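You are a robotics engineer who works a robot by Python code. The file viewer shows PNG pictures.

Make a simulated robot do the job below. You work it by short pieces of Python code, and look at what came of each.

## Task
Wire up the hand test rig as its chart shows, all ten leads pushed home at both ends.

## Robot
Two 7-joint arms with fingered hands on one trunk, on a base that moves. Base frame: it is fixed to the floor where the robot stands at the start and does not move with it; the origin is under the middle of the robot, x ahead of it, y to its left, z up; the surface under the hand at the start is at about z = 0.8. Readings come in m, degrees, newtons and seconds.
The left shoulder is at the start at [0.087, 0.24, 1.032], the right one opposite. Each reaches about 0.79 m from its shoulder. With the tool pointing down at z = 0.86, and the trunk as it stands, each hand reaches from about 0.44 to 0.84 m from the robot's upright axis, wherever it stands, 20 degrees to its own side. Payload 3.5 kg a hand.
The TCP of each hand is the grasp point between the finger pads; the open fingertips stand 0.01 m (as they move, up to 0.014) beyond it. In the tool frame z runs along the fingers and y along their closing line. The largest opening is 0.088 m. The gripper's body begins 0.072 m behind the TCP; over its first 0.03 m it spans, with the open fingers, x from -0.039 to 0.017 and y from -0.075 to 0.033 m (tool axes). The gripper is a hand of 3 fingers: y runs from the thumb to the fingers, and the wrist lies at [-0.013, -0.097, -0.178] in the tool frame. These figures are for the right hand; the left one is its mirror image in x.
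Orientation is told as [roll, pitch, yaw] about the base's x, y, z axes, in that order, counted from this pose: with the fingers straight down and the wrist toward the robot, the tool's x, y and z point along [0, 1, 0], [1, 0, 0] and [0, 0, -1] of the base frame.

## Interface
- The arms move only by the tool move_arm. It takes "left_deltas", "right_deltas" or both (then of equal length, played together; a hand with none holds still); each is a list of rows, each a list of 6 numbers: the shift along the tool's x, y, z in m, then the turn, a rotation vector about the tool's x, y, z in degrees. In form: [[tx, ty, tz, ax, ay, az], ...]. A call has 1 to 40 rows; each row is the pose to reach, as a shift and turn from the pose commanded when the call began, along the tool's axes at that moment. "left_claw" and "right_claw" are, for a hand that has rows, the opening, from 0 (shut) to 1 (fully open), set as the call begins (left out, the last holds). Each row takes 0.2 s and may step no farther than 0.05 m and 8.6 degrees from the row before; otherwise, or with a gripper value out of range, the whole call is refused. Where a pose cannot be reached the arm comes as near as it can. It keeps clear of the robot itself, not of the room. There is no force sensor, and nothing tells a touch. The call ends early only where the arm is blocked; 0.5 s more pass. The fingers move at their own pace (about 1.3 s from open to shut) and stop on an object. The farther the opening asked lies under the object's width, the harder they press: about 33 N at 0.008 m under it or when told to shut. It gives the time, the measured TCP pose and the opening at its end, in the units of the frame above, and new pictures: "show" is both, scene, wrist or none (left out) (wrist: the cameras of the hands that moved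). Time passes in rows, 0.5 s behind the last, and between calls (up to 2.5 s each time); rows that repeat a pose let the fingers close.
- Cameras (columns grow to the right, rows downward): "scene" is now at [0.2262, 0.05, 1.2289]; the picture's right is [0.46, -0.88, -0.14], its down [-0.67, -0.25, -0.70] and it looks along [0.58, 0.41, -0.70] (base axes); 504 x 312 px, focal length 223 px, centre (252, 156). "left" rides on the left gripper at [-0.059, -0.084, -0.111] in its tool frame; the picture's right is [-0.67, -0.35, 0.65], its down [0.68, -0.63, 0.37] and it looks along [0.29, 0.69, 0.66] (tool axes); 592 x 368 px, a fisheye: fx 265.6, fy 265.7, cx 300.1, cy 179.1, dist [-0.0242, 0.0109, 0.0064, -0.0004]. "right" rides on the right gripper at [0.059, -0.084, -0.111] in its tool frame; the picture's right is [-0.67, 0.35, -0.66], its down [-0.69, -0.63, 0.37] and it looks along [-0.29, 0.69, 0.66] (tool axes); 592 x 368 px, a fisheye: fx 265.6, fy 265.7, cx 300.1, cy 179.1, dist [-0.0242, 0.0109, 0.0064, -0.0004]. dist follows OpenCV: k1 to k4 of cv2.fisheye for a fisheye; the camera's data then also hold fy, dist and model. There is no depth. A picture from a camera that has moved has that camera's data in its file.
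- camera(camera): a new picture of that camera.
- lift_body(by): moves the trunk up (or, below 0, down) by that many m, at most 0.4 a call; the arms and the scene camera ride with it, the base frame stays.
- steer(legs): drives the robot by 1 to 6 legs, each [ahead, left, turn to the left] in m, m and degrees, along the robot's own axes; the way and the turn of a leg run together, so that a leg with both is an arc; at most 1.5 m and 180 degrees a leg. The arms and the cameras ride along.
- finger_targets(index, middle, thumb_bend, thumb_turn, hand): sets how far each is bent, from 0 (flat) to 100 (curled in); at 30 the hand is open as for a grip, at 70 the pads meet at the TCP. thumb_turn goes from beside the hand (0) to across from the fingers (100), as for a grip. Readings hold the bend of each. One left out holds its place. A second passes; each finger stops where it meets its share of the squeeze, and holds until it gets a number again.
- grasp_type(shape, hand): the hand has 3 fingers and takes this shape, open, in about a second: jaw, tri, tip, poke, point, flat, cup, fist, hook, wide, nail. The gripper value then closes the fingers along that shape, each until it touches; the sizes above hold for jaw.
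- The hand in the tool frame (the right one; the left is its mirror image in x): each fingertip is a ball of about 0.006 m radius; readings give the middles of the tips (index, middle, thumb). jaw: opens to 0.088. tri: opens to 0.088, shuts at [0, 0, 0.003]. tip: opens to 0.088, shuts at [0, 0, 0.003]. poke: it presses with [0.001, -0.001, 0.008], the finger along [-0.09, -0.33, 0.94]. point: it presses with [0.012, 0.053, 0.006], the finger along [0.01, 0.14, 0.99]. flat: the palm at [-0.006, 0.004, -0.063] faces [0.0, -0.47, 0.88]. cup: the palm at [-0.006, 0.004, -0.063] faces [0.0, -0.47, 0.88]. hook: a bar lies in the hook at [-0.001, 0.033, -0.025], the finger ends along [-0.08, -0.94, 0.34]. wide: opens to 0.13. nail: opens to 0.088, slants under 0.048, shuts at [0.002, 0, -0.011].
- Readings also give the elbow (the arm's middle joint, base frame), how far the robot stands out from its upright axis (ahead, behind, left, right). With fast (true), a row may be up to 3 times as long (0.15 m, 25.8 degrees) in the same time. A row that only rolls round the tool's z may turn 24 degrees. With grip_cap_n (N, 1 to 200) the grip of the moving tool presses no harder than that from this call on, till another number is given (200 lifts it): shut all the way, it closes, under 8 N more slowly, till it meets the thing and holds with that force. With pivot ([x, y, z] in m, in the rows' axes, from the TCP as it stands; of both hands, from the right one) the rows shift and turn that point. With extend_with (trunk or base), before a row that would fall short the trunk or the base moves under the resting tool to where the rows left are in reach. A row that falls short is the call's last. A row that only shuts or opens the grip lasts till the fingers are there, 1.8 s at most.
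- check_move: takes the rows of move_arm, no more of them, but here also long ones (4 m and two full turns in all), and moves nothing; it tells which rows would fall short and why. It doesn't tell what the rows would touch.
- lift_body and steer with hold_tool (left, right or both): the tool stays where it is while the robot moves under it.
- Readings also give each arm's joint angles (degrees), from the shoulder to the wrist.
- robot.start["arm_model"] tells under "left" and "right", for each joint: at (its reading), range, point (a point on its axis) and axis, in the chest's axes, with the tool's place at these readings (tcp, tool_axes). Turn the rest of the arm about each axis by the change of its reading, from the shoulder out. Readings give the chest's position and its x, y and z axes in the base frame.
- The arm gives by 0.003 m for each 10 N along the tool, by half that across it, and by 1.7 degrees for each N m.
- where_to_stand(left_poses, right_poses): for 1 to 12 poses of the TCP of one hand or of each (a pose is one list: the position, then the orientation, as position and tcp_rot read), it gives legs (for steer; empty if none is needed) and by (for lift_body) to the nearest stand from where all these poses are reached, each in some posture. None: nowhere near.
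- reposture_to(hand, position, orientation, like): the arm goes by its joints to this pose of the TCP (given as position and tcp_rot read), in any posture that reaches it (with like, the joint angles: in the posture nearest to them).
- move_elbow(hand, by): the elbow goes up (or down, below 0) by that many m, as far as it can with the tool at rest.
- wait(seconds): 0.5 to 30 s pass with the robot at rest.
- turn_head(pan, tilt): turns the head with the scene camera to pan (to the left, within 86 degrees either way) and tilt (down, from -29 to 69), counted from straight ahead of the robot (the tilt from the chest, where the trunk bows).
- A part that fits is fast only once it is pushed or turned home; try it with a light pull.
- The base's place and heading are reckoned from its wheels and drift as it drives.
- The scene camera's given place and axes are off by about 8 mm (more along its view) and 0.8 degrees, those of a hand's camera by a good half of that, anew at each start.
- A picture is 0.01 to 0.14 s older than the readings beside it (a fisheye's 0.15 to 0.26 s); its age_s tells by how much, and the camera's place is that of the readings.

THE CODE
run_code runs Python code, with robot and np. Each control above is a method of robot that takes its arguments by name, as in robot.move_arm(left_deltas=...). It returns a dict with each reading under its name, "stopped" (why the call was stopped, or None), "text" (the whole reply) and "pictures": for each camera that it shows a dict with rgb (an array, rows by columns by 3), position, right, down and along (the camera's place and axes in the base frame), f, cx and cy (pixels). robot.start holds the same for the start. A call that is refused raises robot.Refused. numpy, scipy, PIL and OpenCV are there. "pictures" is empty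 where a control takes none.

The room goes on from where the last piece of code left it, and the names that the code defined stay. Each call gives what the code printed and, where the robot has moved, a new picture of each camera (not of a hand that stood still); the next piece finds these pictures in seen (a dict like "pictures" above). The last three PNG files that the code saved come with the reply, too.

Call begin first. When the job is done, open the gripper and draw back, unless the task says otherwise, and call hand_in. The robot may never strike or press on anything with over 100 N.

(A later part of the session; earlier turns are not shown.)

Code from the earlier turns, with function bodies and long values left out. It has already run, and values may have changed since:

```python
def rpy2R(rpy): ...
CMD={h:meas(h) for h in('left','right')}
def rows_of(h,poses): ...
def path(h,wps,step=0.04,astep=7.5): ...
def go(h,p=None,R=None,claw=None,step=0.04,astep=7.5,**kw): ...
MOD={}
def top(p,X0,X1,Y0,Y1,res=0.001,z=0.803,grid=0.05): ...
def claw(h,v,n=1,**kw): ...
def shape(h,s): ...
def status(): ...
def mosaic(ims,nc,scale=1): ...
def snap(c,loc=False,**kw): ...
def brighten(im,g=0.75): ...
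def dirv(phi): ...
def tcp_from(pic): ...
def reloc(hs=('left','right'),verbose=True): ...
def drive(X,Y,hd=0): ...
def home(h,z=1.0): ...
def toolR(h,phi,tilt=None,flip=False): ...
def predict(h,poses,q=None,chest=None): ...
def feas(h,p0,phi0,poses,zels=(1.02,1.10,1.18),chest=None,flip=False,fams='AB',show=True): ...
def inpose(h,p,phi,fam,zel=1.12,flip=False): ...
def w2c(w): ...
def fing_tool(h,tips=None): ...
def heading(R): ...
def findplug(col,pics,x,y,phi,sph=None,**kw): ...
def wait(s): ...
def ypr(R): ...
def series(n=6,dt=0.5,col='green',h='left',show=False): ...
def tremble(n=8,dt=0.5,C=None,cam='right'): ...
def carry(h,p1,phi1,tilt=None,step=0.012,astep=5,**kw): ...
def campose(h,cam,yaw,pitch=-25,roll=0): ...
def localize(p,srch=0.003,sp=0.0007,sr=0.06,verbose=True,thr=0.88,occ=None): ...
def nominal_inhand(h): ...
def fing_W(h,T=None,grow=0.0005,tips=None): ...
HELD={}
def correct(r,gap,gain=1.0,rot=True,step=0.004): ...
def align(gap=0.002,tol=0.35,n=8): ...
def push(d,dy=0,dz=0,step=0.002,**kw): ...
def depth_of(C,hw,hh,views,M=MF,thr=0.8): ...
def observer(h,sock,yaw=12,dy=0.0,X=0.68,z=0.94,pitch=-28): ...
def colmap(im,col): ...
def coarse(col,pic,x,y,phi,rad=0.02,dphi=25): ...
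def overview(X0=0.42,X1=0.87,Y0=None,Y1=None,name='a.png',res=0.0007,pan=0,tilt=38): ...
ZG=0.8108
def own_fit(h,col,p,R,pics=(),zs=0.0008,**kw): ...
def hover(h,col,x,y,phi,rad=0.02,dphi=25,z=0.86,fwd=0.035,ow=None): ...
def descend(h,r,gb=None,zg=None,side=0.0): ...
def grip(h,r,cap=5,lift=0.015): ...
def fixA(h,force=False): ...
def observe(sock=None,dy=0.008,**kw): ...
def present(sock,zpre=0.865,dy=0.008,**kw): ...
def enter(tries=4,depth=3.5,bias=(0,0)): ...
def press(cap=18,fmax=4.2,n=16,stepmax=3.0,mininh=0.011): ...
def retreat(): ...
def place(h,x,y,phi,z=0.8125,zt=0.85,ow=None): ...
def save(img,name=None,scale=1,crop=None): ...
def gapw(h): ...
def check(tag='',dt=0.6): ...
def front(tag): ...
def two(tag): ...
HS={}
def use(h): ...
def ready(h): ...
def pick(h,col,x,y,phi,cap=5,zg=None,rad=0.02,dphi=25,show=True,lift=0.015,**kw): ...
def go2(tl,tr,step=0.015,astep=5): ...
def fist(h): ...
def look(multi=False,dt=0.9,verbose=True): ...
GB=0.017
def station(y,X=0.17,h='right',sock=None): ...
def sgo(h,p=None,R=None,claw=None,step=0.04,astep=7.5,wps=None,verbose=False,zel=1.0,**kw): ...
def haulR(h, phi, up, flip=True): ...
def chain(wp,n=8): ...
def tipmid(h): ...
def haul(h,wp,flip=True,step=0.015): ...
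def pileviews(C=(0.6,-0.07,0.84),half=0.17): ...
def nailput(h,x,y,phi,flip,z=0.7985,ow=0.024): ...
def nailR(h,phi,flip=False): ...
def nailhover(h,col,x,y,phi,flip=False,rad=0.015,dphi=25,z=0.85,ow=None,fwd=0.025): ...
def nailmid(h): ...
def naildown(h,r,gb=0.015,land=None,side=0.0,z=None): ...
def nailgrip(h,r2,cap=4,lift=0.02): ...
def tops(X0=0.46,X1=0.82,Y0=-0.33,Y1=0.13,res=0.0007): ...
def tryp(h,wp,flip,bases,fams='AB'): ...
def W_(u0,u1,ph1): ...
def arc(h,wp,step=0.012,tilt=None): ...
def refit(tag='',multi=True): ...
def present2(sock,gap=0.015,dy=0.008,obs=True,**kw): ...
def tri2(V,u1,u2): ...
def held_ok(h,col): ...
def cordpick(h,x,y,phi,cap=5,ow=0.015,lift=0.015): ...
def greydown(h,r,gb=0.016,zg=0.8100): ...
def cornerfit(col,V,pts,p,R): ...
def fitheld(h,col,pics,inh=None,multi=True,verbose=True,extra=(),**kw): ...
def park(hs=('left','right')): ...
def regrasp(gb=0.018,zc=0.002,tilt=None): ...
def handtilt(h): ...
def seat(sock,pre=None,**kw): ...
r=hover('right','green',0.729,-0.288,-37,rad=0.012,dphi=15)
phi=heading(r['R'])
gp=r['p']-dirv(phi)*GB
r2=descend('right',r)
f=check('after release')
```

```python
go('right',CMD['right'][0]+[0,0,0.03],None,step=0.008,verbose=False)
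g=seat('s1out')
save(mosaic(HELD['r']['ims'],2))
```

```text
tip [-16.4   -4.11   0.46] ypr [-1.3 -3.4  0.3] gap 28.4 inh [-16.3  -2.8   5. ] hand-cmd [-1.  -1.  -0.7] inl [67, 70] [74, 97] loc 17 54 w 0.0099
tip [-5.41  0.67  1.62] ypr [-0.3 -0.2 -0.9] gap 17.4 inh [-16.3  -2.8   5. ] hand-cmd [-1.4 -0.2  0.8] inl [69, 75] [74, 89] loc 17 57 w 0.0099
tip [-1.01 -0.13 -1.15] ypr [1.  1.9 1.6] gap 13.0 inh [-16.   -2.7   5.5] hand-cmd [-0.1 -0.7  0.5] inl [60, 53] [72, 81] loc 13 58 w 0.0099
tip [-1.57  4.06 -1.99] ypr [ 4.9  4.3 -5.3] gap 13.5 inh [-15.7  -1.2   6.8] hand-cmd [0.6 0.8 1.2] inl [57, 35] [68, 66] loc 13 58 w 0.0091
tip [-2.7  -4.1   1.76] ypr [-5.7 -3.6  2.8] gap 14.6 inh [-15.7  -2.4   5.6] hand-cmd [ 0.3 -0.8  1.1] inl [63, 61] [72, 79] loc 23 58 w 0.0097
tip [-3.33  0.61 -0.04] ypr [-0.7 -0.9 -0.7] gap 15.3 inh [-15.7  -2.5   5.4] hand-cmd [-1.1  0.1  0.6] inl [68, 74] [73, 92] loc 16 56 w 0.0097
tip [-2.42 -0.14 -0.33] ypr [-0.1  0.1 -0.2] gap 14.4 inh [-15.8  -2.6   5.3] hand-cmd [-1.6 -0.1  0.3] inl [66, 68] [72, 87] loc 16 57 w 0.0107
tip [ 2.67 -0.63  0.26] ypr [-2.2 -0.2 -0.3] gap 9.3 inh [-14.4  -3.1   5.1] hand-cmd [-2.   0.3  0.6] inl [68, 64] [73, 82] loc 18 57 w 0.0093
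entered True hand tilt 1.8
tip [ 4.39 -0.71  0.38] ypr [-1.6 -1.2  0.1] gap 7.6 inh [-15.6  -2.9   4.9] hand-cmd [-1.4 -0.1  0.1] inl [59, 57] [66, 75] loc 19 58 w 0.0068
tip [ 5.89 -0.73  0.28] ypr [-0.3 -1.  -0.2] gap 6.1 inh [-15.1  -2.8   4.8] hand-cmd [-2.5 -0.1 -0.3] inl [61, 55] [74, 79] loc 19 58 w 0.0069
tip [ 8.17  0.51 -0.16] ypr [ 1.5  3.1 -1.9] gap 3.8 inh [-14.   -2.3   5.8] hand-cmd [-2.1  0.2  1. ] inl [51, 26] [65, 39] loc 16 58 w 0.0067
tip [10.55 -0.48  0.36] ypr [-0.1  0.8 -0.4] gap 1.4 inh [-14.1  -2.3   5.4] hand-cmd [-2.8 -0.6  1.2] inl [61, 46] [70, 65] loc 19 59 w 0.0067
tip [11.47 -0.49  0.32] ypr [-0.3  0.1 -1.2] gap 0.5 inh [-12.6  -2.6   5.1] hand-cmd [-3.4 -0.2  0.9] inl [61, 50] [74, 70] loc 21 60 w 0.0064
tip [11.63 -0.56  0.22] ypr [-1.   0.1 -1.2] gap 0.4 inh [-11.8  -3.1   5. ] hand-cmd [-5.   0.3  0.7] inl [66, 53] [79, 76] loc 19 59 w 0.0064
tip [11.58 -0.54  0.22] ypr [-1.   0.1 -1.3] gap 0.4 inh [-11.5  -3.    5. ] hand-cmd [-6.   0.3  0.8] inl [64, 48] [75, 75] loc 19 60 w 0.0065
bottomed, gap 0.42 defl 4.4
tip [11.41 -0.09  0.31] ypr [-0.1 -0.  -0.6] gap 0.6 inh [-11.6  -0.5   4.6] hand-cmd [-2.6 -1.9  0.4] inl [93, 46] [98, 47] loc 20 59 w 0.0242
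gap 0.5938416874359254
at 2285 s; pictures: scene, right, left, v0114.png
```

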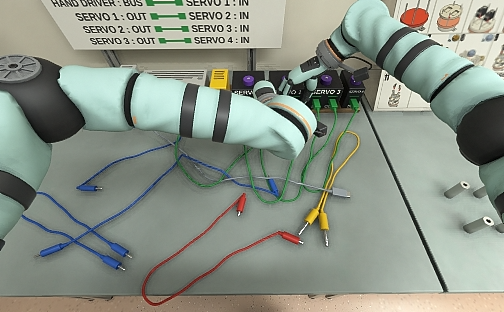

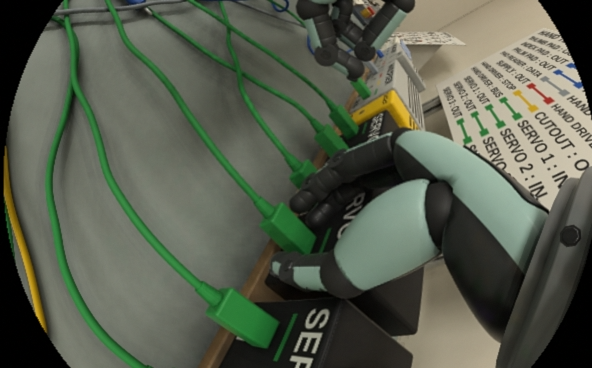

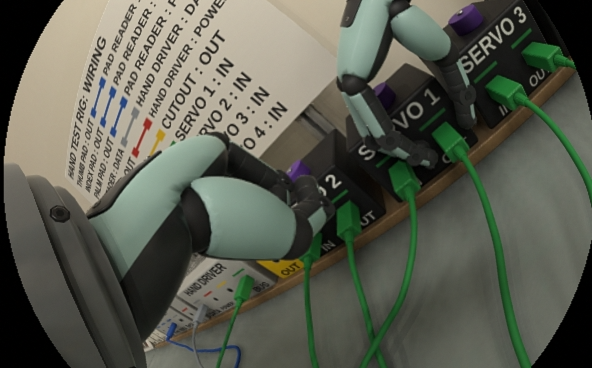

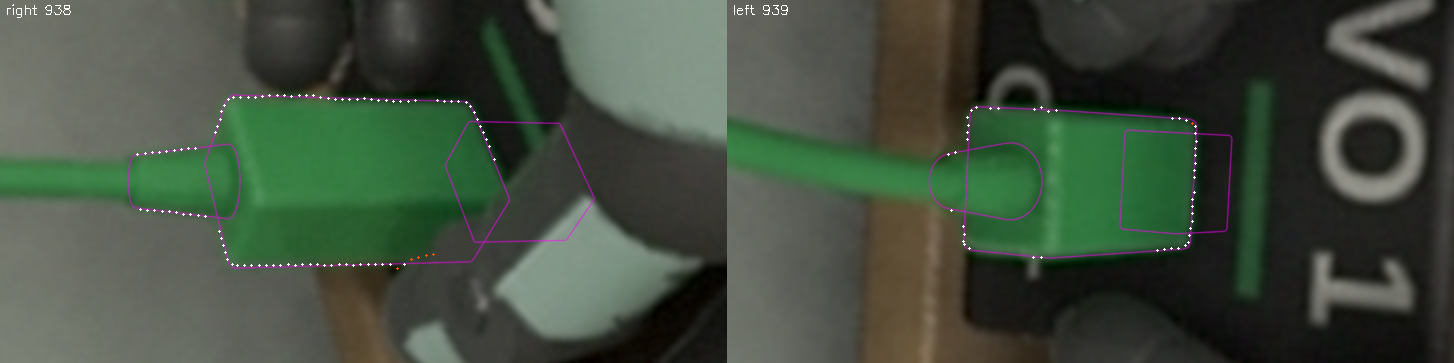

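```python
f=retreat(); HELD.clear(); HS.clear(); park(); s=overview(X0=0.38,Y0=-0.52,Y1=0.32)
```

```text
SEATED s1out [-2.43  0.14  1.27] [-0.1  0.9 -0.7] [56, 54] [79, 58]
at 2295 s; pictures: scene, right, left, v0115.png
```

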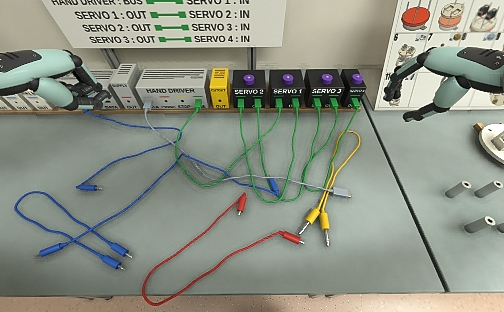

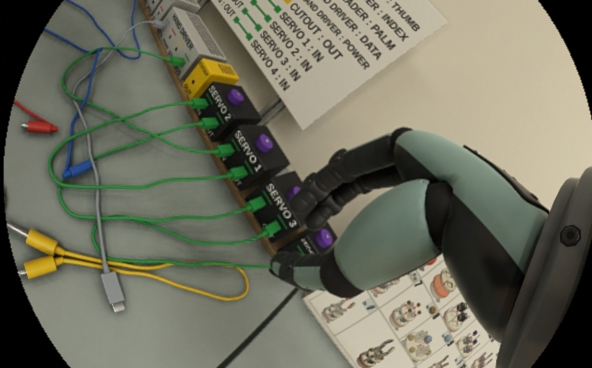

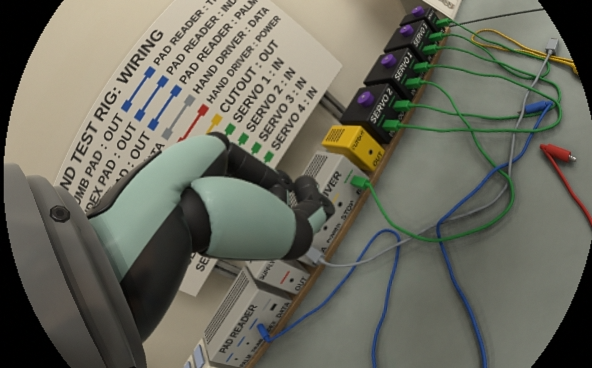

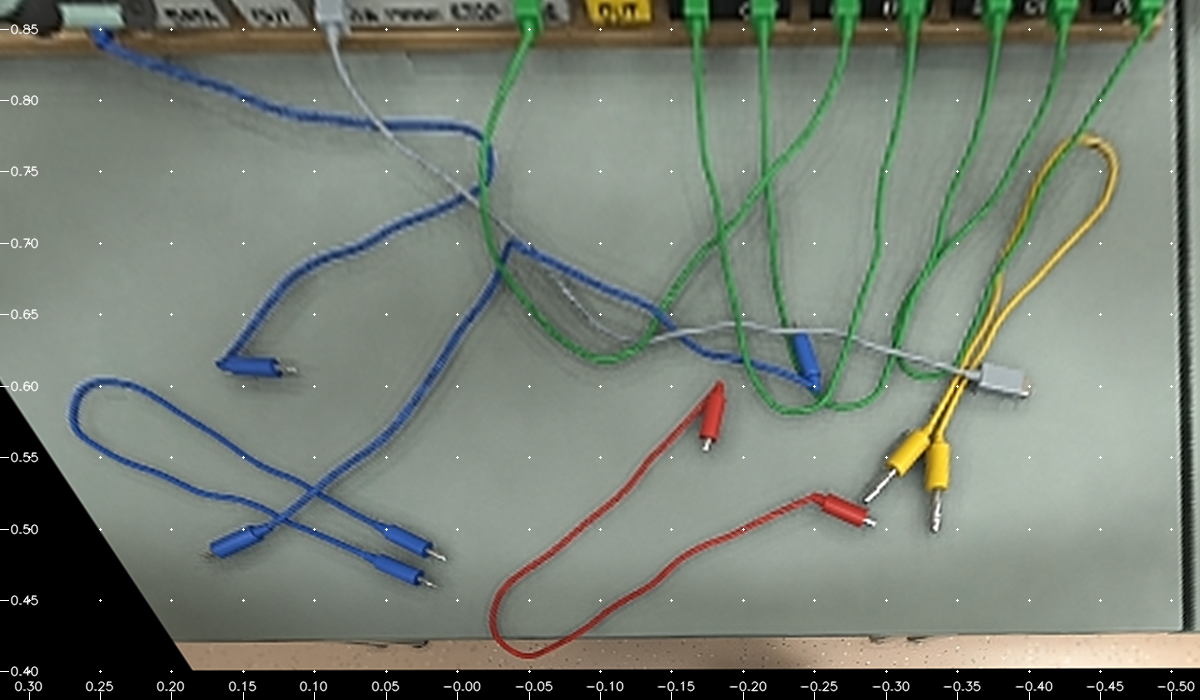

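```python
fist('right')
ims=[]
for (cx,cy,X0,X1,Y0,Y1) in [(0.58,-0.27,0.52,0.72,-0.42,-0.12),(0.60,-0.09,0.57,0.80,-0.22,0.08)]:
    p_,R_=campose('right',[cx,cy,0.99],0,-65)
    print(p_,robot.check_move(right_deltas=rows_of('right',path('right',[(p_,R_)],0.04,7.5)))['text'][:200])
```

```text
[ 0.7072 -0.3285  1.0175] right hand would fall short: row 3, 4, 5, 6, 7, 8 (row 3: joint 4 at its end (1 is at the shoulder); short by 0.011 m and 5.0 degrees; another posture of the arm reaches the last pose; with extend_wit
[ 0.7272 -0.1485  1.0175] every row is in reach
right fingertips at the last pose, as now bent (base frame): [[0.63, 0.272, 1.033], [0.635, 0.26, 1.032], [0.664, 0.295, 1.038]]
at 2297 s; pictures: scene, right
```

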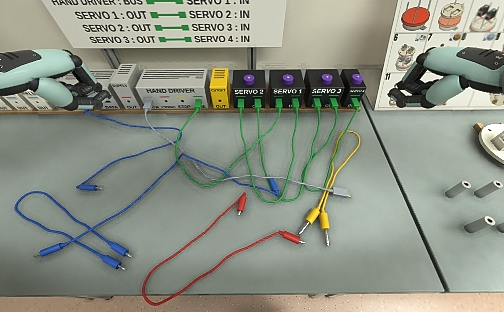

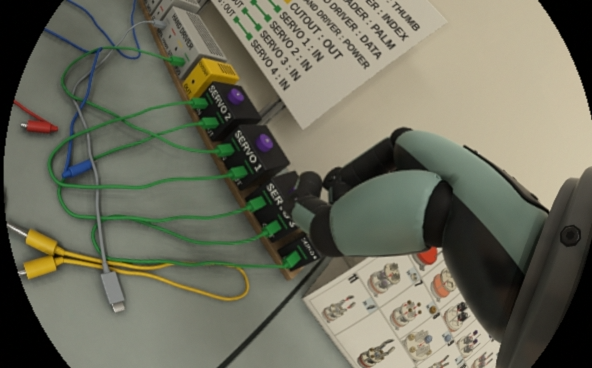

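```python
ims=[]
for (cx,cy,X0,X1,Y0,Y1) in [(0.63,-0.30,0.54,0.72,-0.42,-0.15),(0.68,-0.14,0.58,0.80,-0.22,0.05)]:
    p_,R_=campose('right',[cx,cy,0.95],0,-25); print(p_)
    sgo('right',p_,R_); wait(0.8); a=snap('right')
    save(brighten(top(a,X0,X1,Y0,Y1,res=0.00025,z=0.806)))
```

```text
[ 0.7451 -0.3585  0.8893]
[ 0.7951 -0.1985  0.8893]
at 2303 s; pictures: scene, right, v0116.png, v0117.png
```

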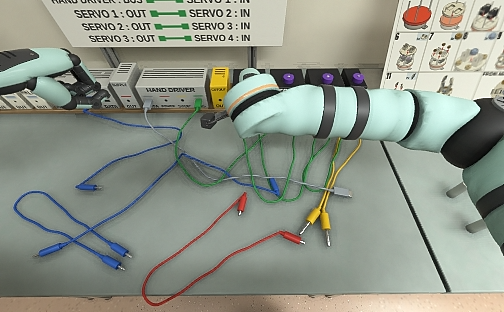

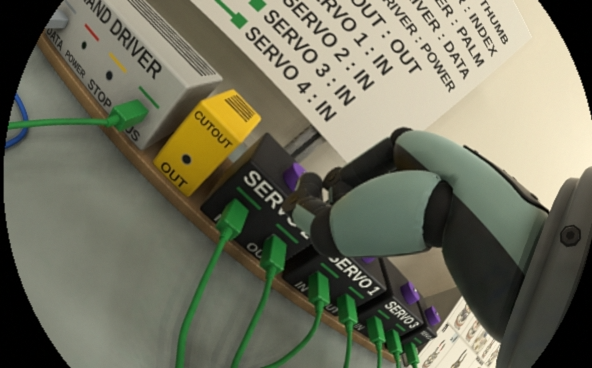

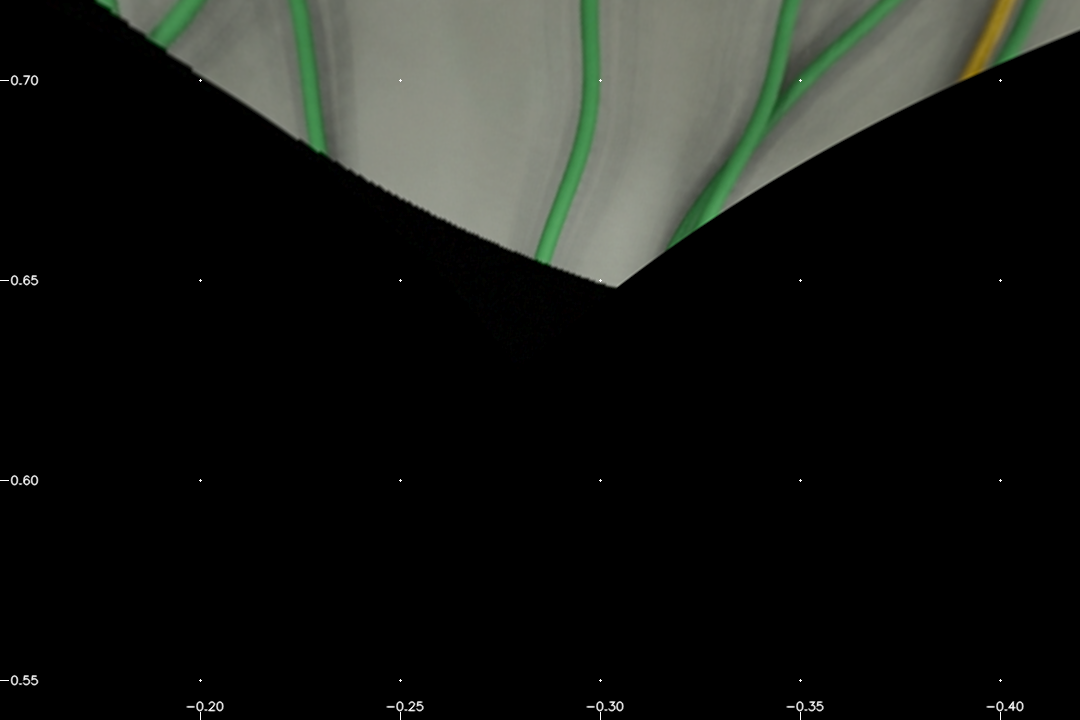

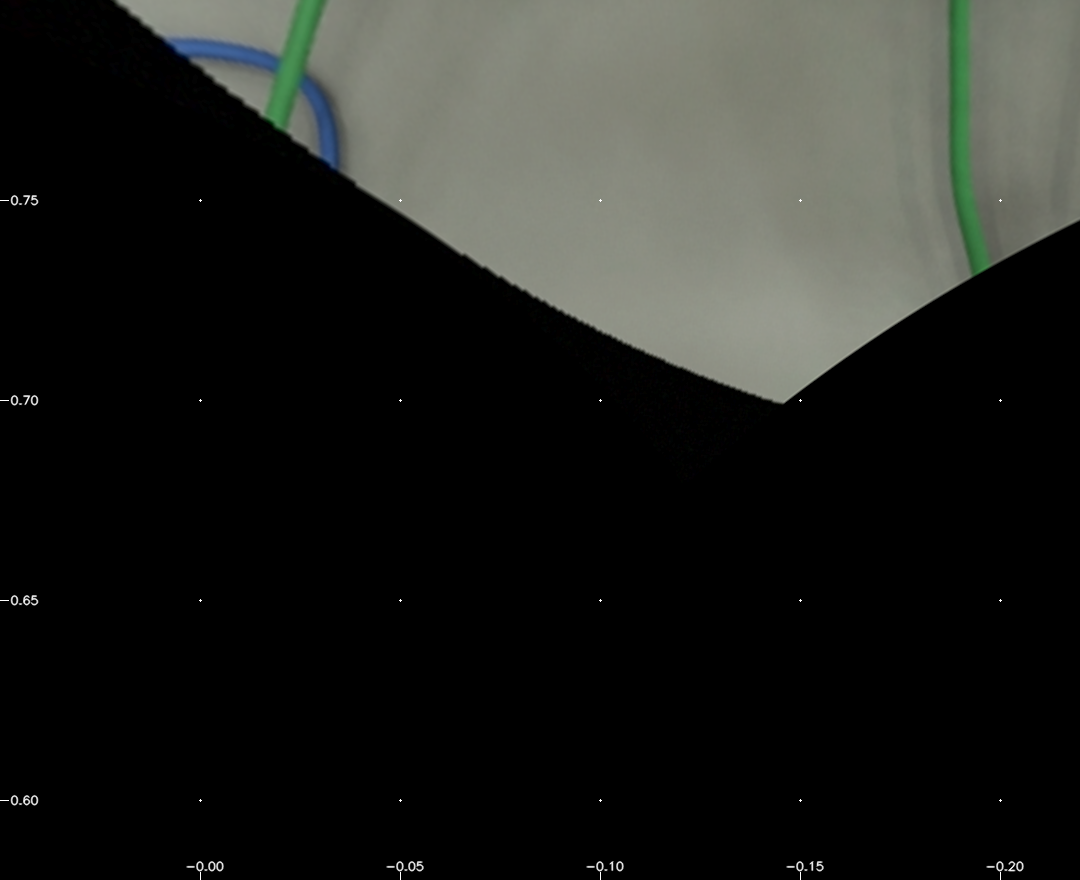

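```python
for (cx,cy,X0,X1,Y0,Y1) in [(0.72,-0.13,0.58,0.80,-0.22,0.05),(0.68,-0.30,0.54,0.72,-0.42,-0.15)]:
    sgo('right',[cx,cy,0.89],toolR('right',-20)); wait(0.8); a=snap('right')
    save(brighten(top(a,X0,X1,Y0,Y1,res=0.00025,z=0.806)))
```

```text
at 2309 s; pictures: scene, right, v0118.png, v0119.png
```

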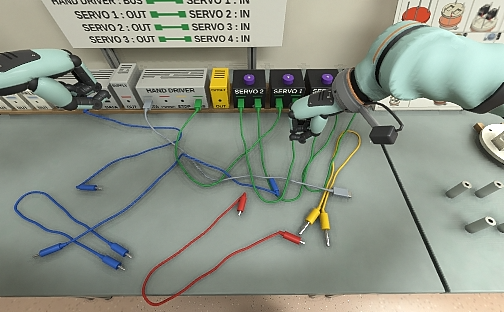

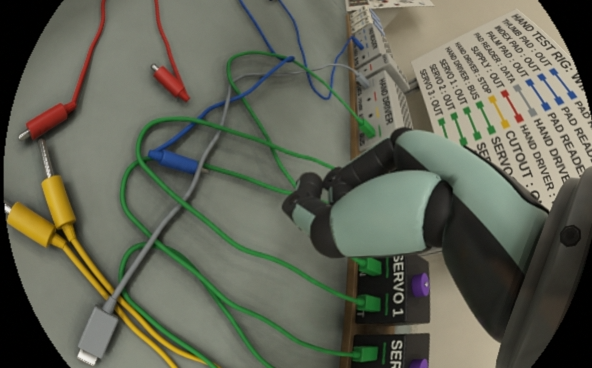

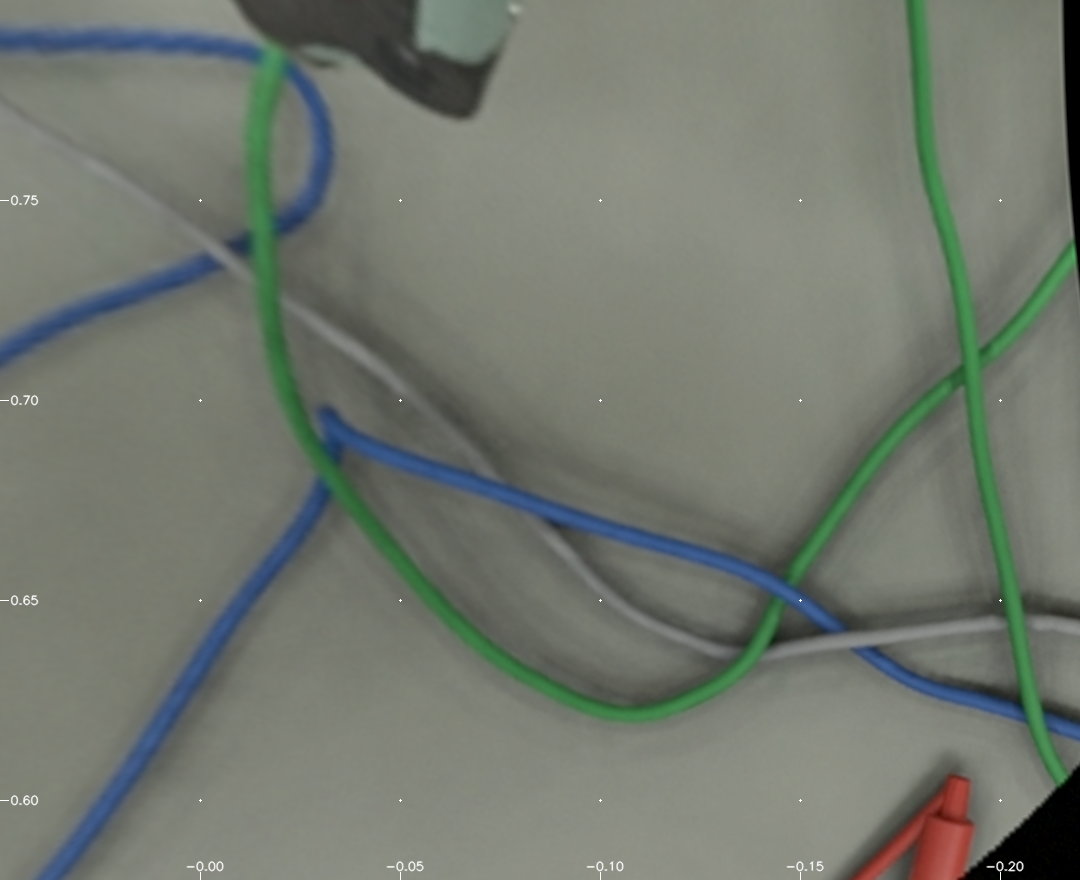

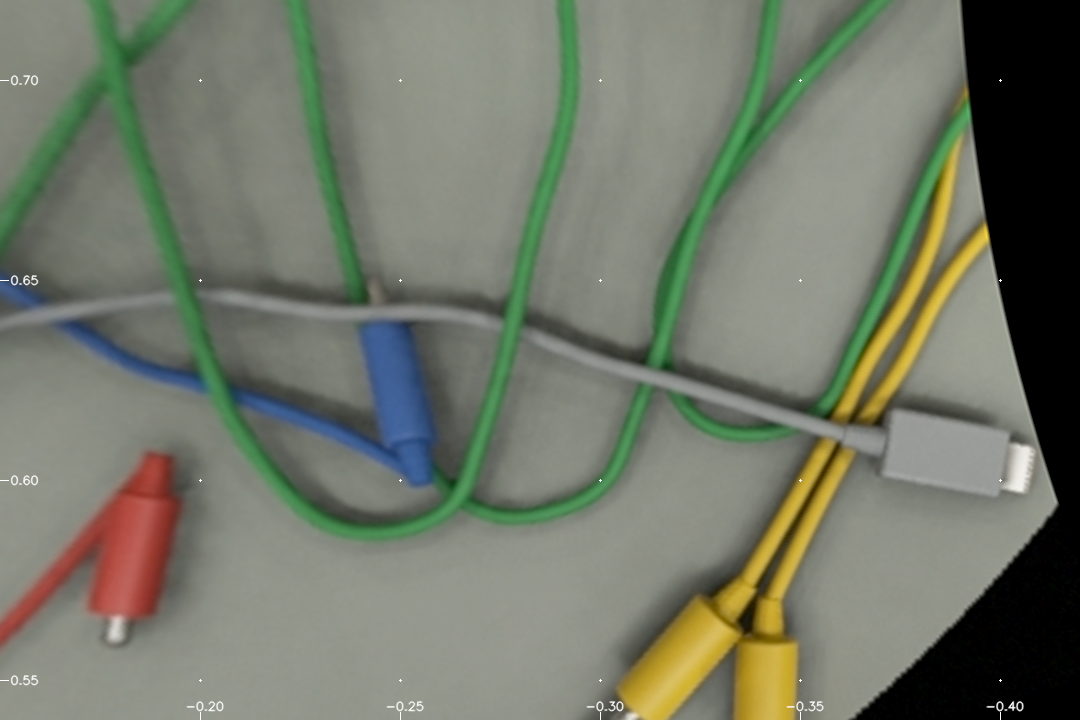

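```python
park(); station(0.13,X=0.08,h='left'); park(('left',)); s=overview(X0=0.38,Y0=-0.30,Y1=0.58); status()
wp=[(0.49,0.155,0.80,110,0),(0.49,0.17,0.84,110,0),(0.54,0.36,0.86,100,10),(0.58,0.52,0.95,95,20)]
tryp('left',wp,False,[(0.08,0.13),(0.08,0.05),(0.03,0.1)])
```

```text
loc left 947 n 52 / 52 face 29 med 0.05 d mm [-0.8  5.2  0.6] deg [ 0.05 -0.07 -0.24] sd [0.05 0.13 0.11]
reloc: base [0.0824 0.1333 0.1162] -> [ 0.0813  0.1408 -0.1229]
left [0.5631 0.3646 1.0053] [  0.  -15.4 -24.9] cmderr [1.8 3.8 5.3] w 0.0 fist q [98.8, 107.4, -63.5, 136.9, 96.2, -54.1, 57.3] elb [0.251 0.653 1.141]
right [ 0.5572 -0.0871  1.0012] [  0.2 -15.   24.8] cmderr [ 0.2 -0.8  0.2] w 0.0807 fist q [90.1, 105.8, -54.1, 137.5, 95.6, -55.8, 59.6] elb [ 0.254 -0.378  1.137]
base [ 0.0812  0.1409 -0.2229] chest [0.1352 0.1372 1.0412] t 2322.0
left flip False (0.08, 0.13) [('B', 1.02, 0.076, 1), ('B', 1.1, 0.0, 3), ('B', 1.18, 0.0, 1)]
left flip False (0.08, 0.05) [('B', 1.02, 0.097, 1), ('B', 1.1, 0.003, 1), ('B', 1.18, 0.003, 1)]
left flip False (0.03, 0.1) [('A', 1.02, 0.0, 3), ('A', 1.1, 0.0, 5), ('A', 1.18, 0.0, 5), ('B', 1.02, 0.086, 1), ('B', 1.1, 0.0, 6), ('B', 1.18, 0.0, 1)]
at 2322 s; pictures: scene, right, left, v0120.png
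```

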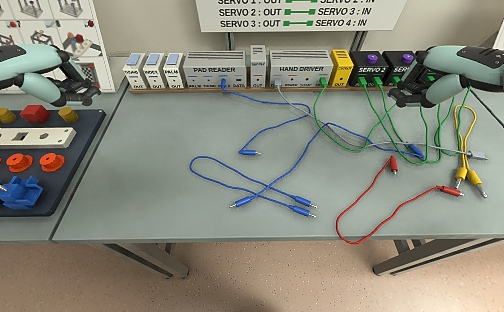

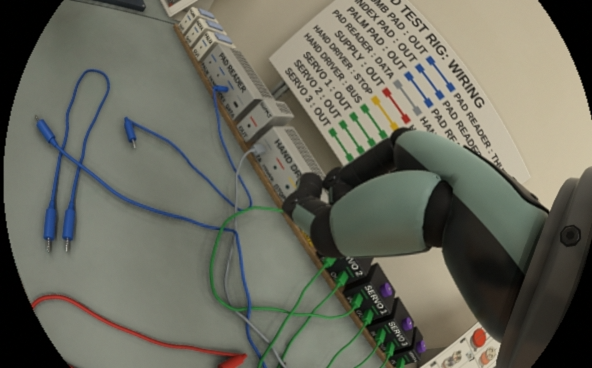

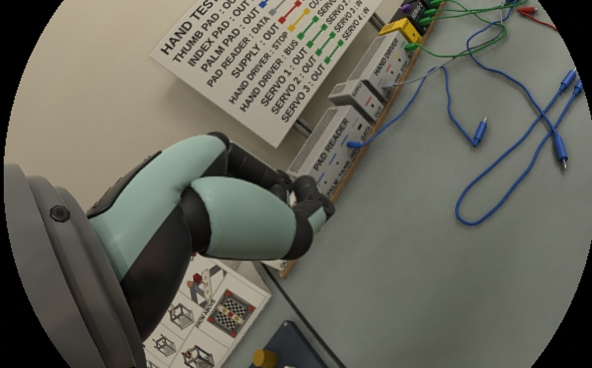

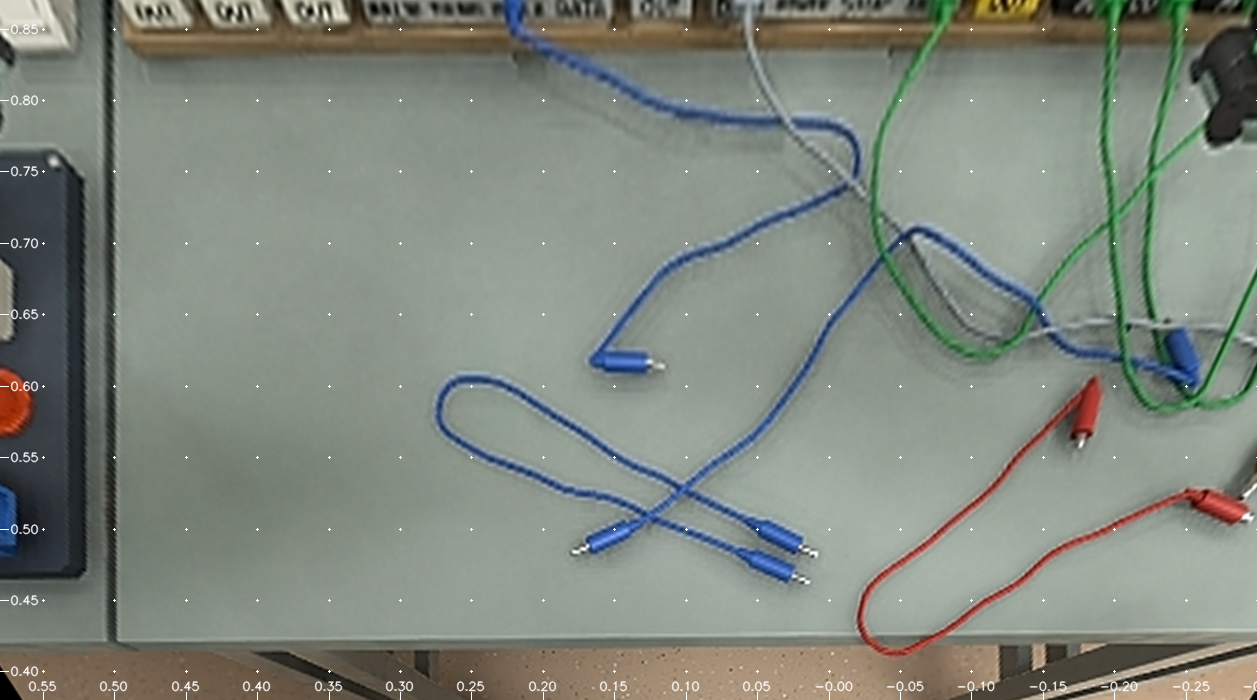

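```python
wp=[(0.49,0.155,0.85,113,0),(0.49,0.155,0.795,113,0),(0.49,0.17,0.84,110,0),(0.54,0.36,0.86,95,0),(0.58,0.50,0.93,90,0)]
tryp('left',wp,False,[(-0.02,0.14),(-0.02,0.05),(-0.06,0.14),(0.02,0.05),(0.02,-0.03),(-0.02,-0.03)],fams='A')
print(MOD['left']['rng'])
```

```text
left flip False (-0.02, 0.14) [('A', 1.02, 0.0, 5), ('A', 1.1, 0.0, 11), ('A', 1.18, 0.0, 13)]
left flip False (-0.02, 0.05) [('A', 1.02, 0.0, 14), ('A', 1.1, 0.0, 17), ('A', 1.18, 0.0, 16)]
left flip False (-0.06, 0.14) [('A', 1.02, 0.0, 19), ('A', 1.1, 0.0, 21), ('A', 1.18, 0.0, 22)]
left flip False (0.02, 0.05) [('A', 1.1, 0.0, 8), ('A', 1.18, 0.0, 7)]
left flip False (0.02, -0.03) [('A', 1.02, 0.0, 7), ('A', 1.1, 0.0, 6), ('A', 1.18, 0.0, 6)]
left flip False (-0.02, -0.03) [('A', 1.02, 0.0, 15), ('A', 1.1, 0.0, 15), ('A', 1.18, 0.0, 15)]
[[ -66.  170.]
 [ -23.  147.]
 [-147.  147.]
 [   2.  144.]
 [-164.  164.]
 [-164.  164.]
 [-172.  172.]]
at 2322 s; pictures: none, as the robot has not moved
```

```python
drive(-0.05,0.10,0)
sgo('left',[0.60,0.15,0.93],rpy2R([0,-22,0])); reloc(('left',))
shape('left','nail')
r=nailhover('left','blue',0.492,0.155,113)
print(r['p'],ypr(r['R']),r['ninl']); status(); save(mosaic(r['ims'],1))
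```

```text
loc left 949 n 59 / 59 face 20 med 0.03 d mm [-1.5 -0.   0.2] deg [-0.04 -0.    0.14] sd [0.09 0.29 0.31]
reloc: base [-0.046   0.0916 -0.7229] -> [-0.0474  0.0903 -0.5782]
fit blue p [0.4923 0.1636 0.8067] ypr [113.7   0.8   0. ] sd mm [0.33 0.24 0.76] deg [0.04 2.06 1.03] inl [115] of [115] {}
score 0.76
[0.4923 0.1636 0.8067] [113.6965   0.7933   0.0117] [115]
left [0.4855 0.1794 0.851 ] [ 0.1 -0.1 23. ] cmderr [3.2 1.4 1. ] w 0.0228 nail q [103.7, 49.2, -82.0, 115.6, 96.8, -116.8, 152.2] elb [0.35  0.432 1.077]
right [ 0.4292 -0.1302  1.0004] [  0.2 -15.   24.8] cmderr [ 0.2  0.3 -0.3] w 0.0807 fist q [90.0, 106.0, -54.1, 137.8, 95.4, -55.6, 59.8] elb [ 0.121 -0.423  1.137]
base [-0.0474  0.0904 -0.5782] chest [0.0079 0.0927 1.0418] t 2331.7
at 2332 s; pictures: scene, right, left, v0121.png
```

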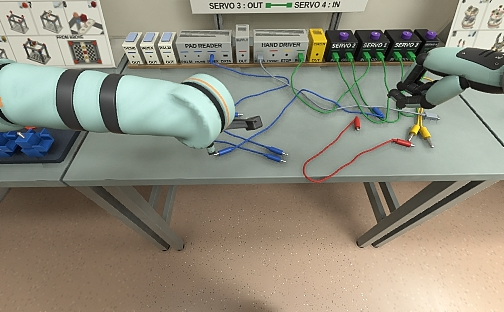

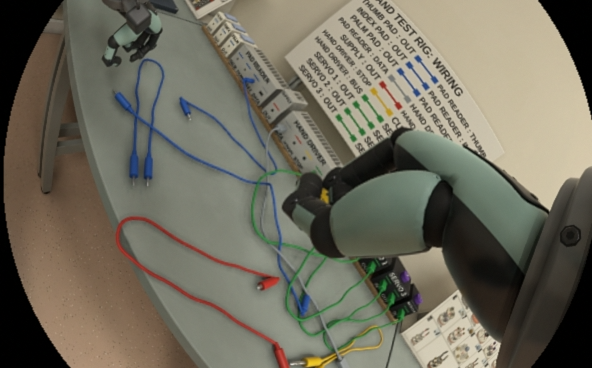

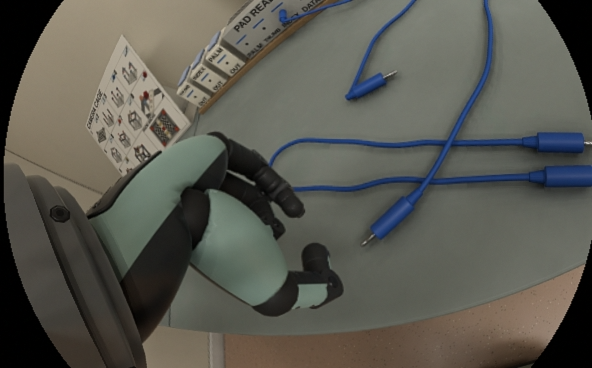

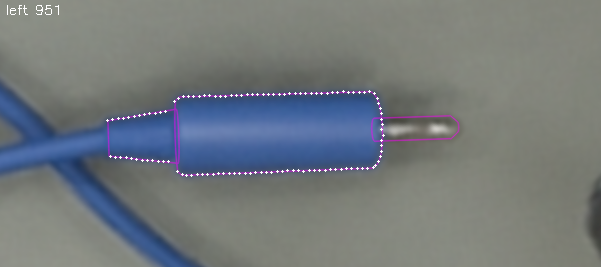

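```python
r2=naildown('left',r); f=nailgrip('left',r2,cap=4)
save(mosaic(r2['ims']+f['ims'],2))
```

```text
fit blue p [0.4926 0.163  0.8071] ypr [113.5   0.8   0. ] sd mm [0.32 0.34 0.52] deg [0.01 1.94 1.28] inl [83] of [83] {}
xy err [-0.5  0.5  0. ]
down [0.4996 0.1516 0.7947] [[-0.0016, 0.0169, -0.0105], [0.0072, -0.0031, -0.0391], [-0.0015, -0.0179, -0.0115]]
w 0.0083 [[-0.0027, 0.0088, -0.0111], [0.0067, -0.0028, -0.0465], [-0.0023, -0.0123, -0.0124]] centre [ -5.2  -1.5 -13. ] [110.3  -0.9   0.1] [60] [64]
at 2340 s; pictures: scene, left, v0122.png
```

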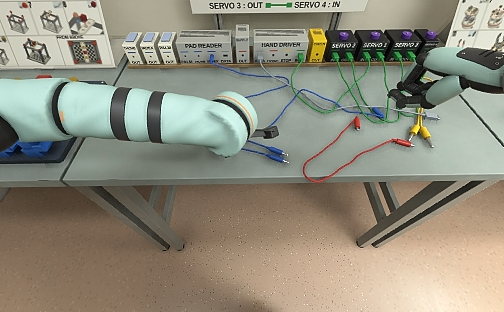

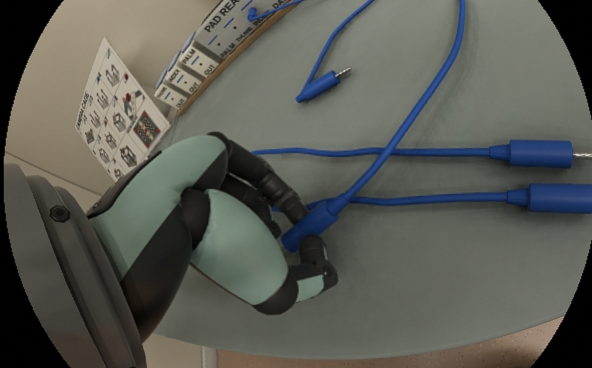

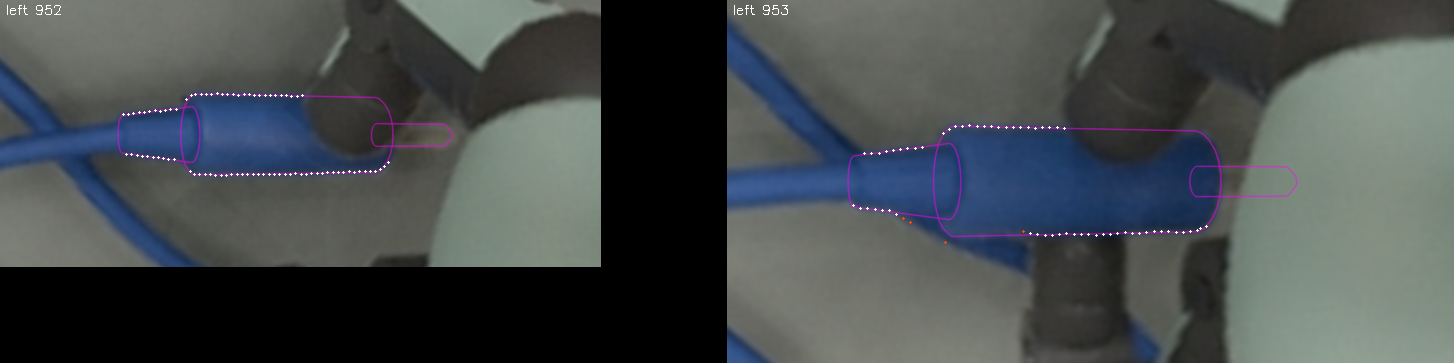

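```python
sgo('right',[0.66,-0.16,0.93],toolR('right',-45)); wait(0.5)
def rview(X0=0.50,X1=0.84,Y0=-0.32,Y1=0.14,res=0.0005): 
    wait(0.4); a=snap('right'); return brighten(top(a,X0,X1,Y0,Y1,res=res,z=0.806))
i0=rview()
haul('left',[(0.502,0.16,0.835,113,0),(0.51,0.25,0.845,112,0)],flip=False,step=0.012); f=refit()
save(mosaic([i0,rview()],1))
```

```text
w 0.0082 [[-0.0027, 0.0088, -0.0111], [0.0067, -0.0028, -0.0465], [-0.0023, -0.0123, -0.0124]] [97.3, 60.5, -78.7, 116.3, 88.9, -108.1, 136.9]
 w 0.0082 centre [ -4.9  -1.2 -12.5] axis [ 1.    0.08 -0.04] ypr [107.4  -2.6   0.3] [74] [75]
at 2348 s; pictures: scene, right, left, v0123.png
```

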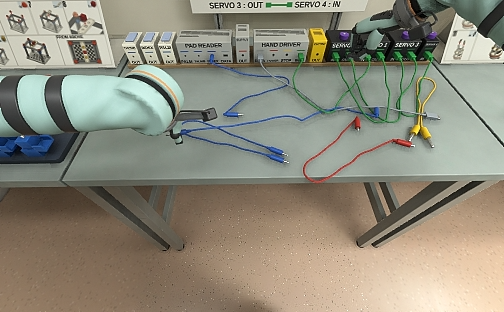

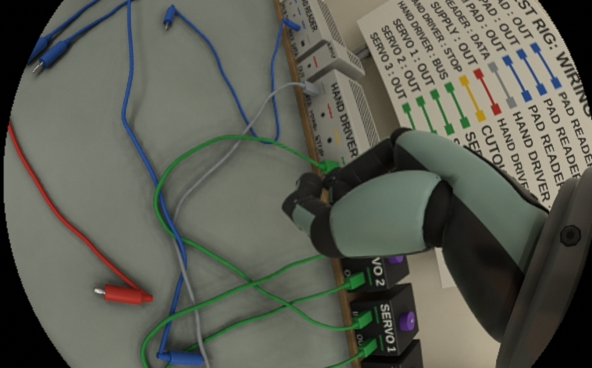

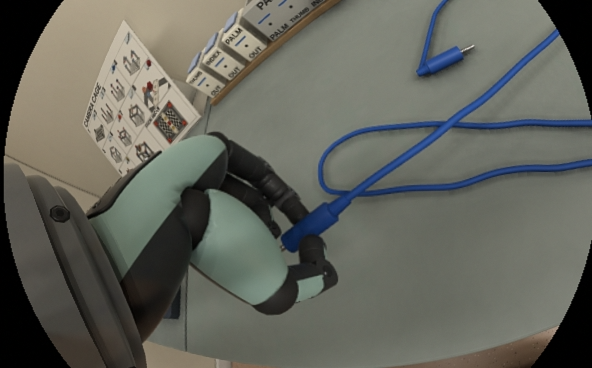

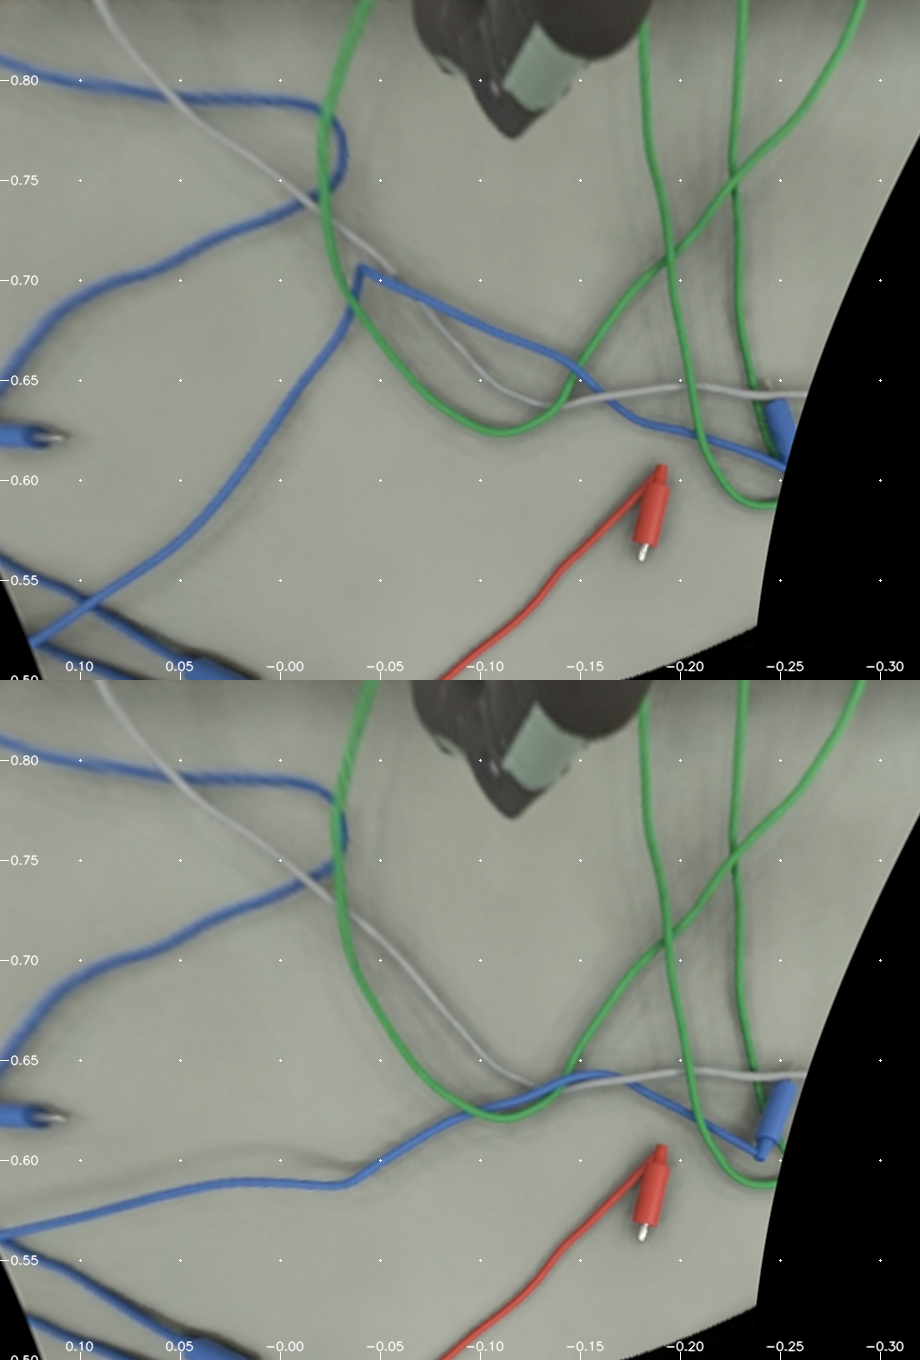

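```python
ims=[]
for y in (0.31,0.37):
    haul('left',[(0.52,y,0.845,105,0)],flip=False,step=0.008); f=refit(multi=False); ims.append(rview(X0=0.52,X1=0.76))
save(mosaic(ims,1))
```

```text
w 0.0082 [[-0.0027, 0.0088, -0.0111], [0.0067, -0.0028, -0.0465], [-0.0023, -0.0123, -0.0124]] [90.3, 72.1, -73.8, 118.0, 81.5, -94.1, 116.5]
 w 0.0082 centre [ -5.1  -1.5 -12.8] axis [ 1.    0.09 -0.04] ypr [100.4  -2.4   0.4] [76] [77]
w 0.0082 [[-0.0027, 0.0088, -0.0111], [0.0067, -0.0028, -0.0465], [-0.0023, -0.0123, -0.0124]] [85.6, 81.1, -71.5, 117.3, 79.2, -84.8, 105.5]
 w 0.0082 centre [ -5.1  -1.5 -12.8] axis [ 1.    0.08 -0.05] ypr [100.5  -2.8   0.4] [77] [78]
at 2356 s; pictures: scene, left, v0124.png
```

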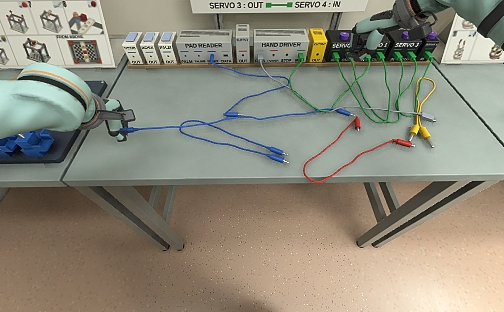

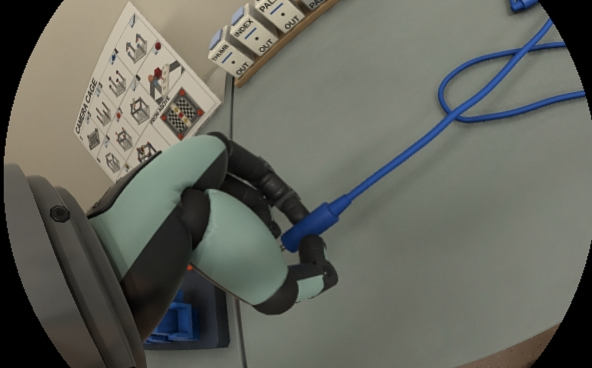

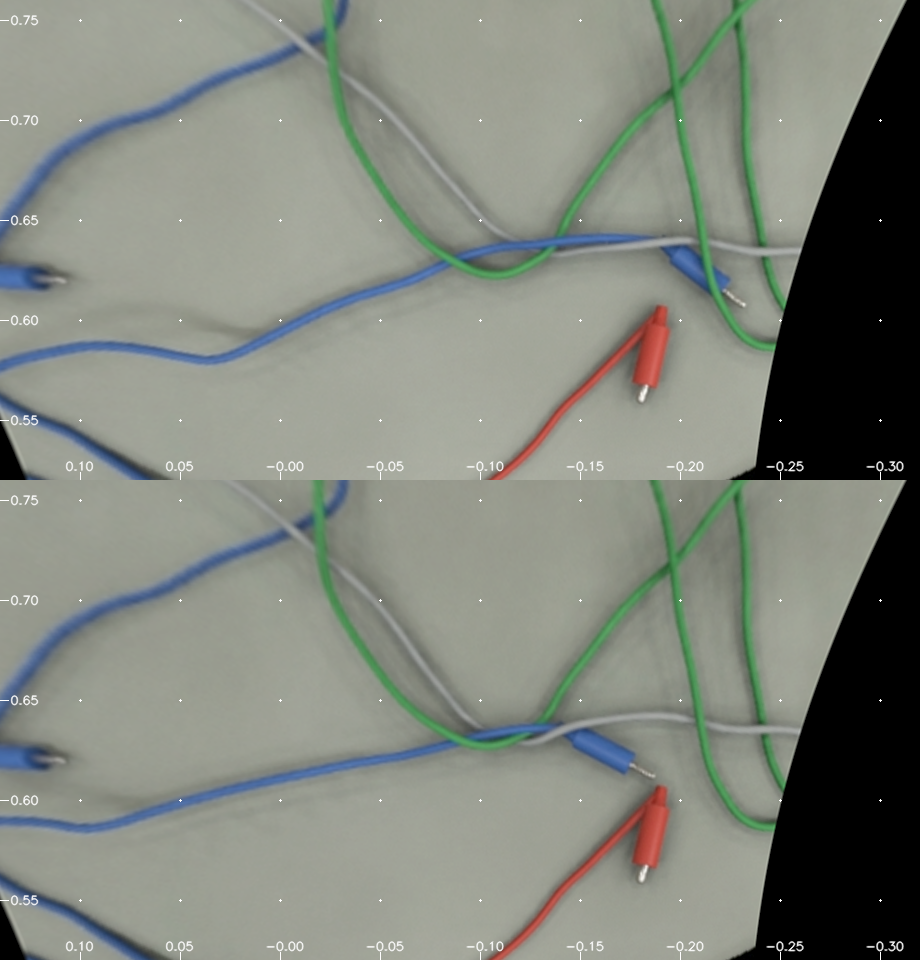

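```python
ims=[]
for y,z in ((0.41,0.85),(0.45,0.86)):
    haul('left',[(0.53,y,z,102,0)],flip=False,step=0.006); f=refit(multi=False); ims.append(rview(X0=0.52,X1=0.76))
save(mosaic(ims,1))
```

```text
w 0.0082 [[-0.0027, 0.0088, -0.0111], [0.0067, -0.0028, -0.0465], [-0.0023, -0.0123, -0.0124]] [82.6, 86.3, -69.7, 113.6, 79.3, -75.0, 91.7]
 w 0.0082 centre [ -5.   -1.4 -12.7] axis [ 1.    0.08 -0.05] ypr [97.5 -2.6  0.5] [77] [78]
w 0.0082 [[-0.0027, 0.0088, -0.0111], [0.0067, -0.0028, -0.0465], [-0.0023, -0.0123, -0.0124]] [81.1, 91.5, -68.4, 111.3, 82.0, -69.8, 83.0]
 w 0.0082 centre [ -5.   -1.4 -12.6] axis [ 0.99  0.06 -0.08] ypr [98.5 -4.5  0.4] [76] [76]
at 2363 s; pictures: scene, left, v0125.png
```

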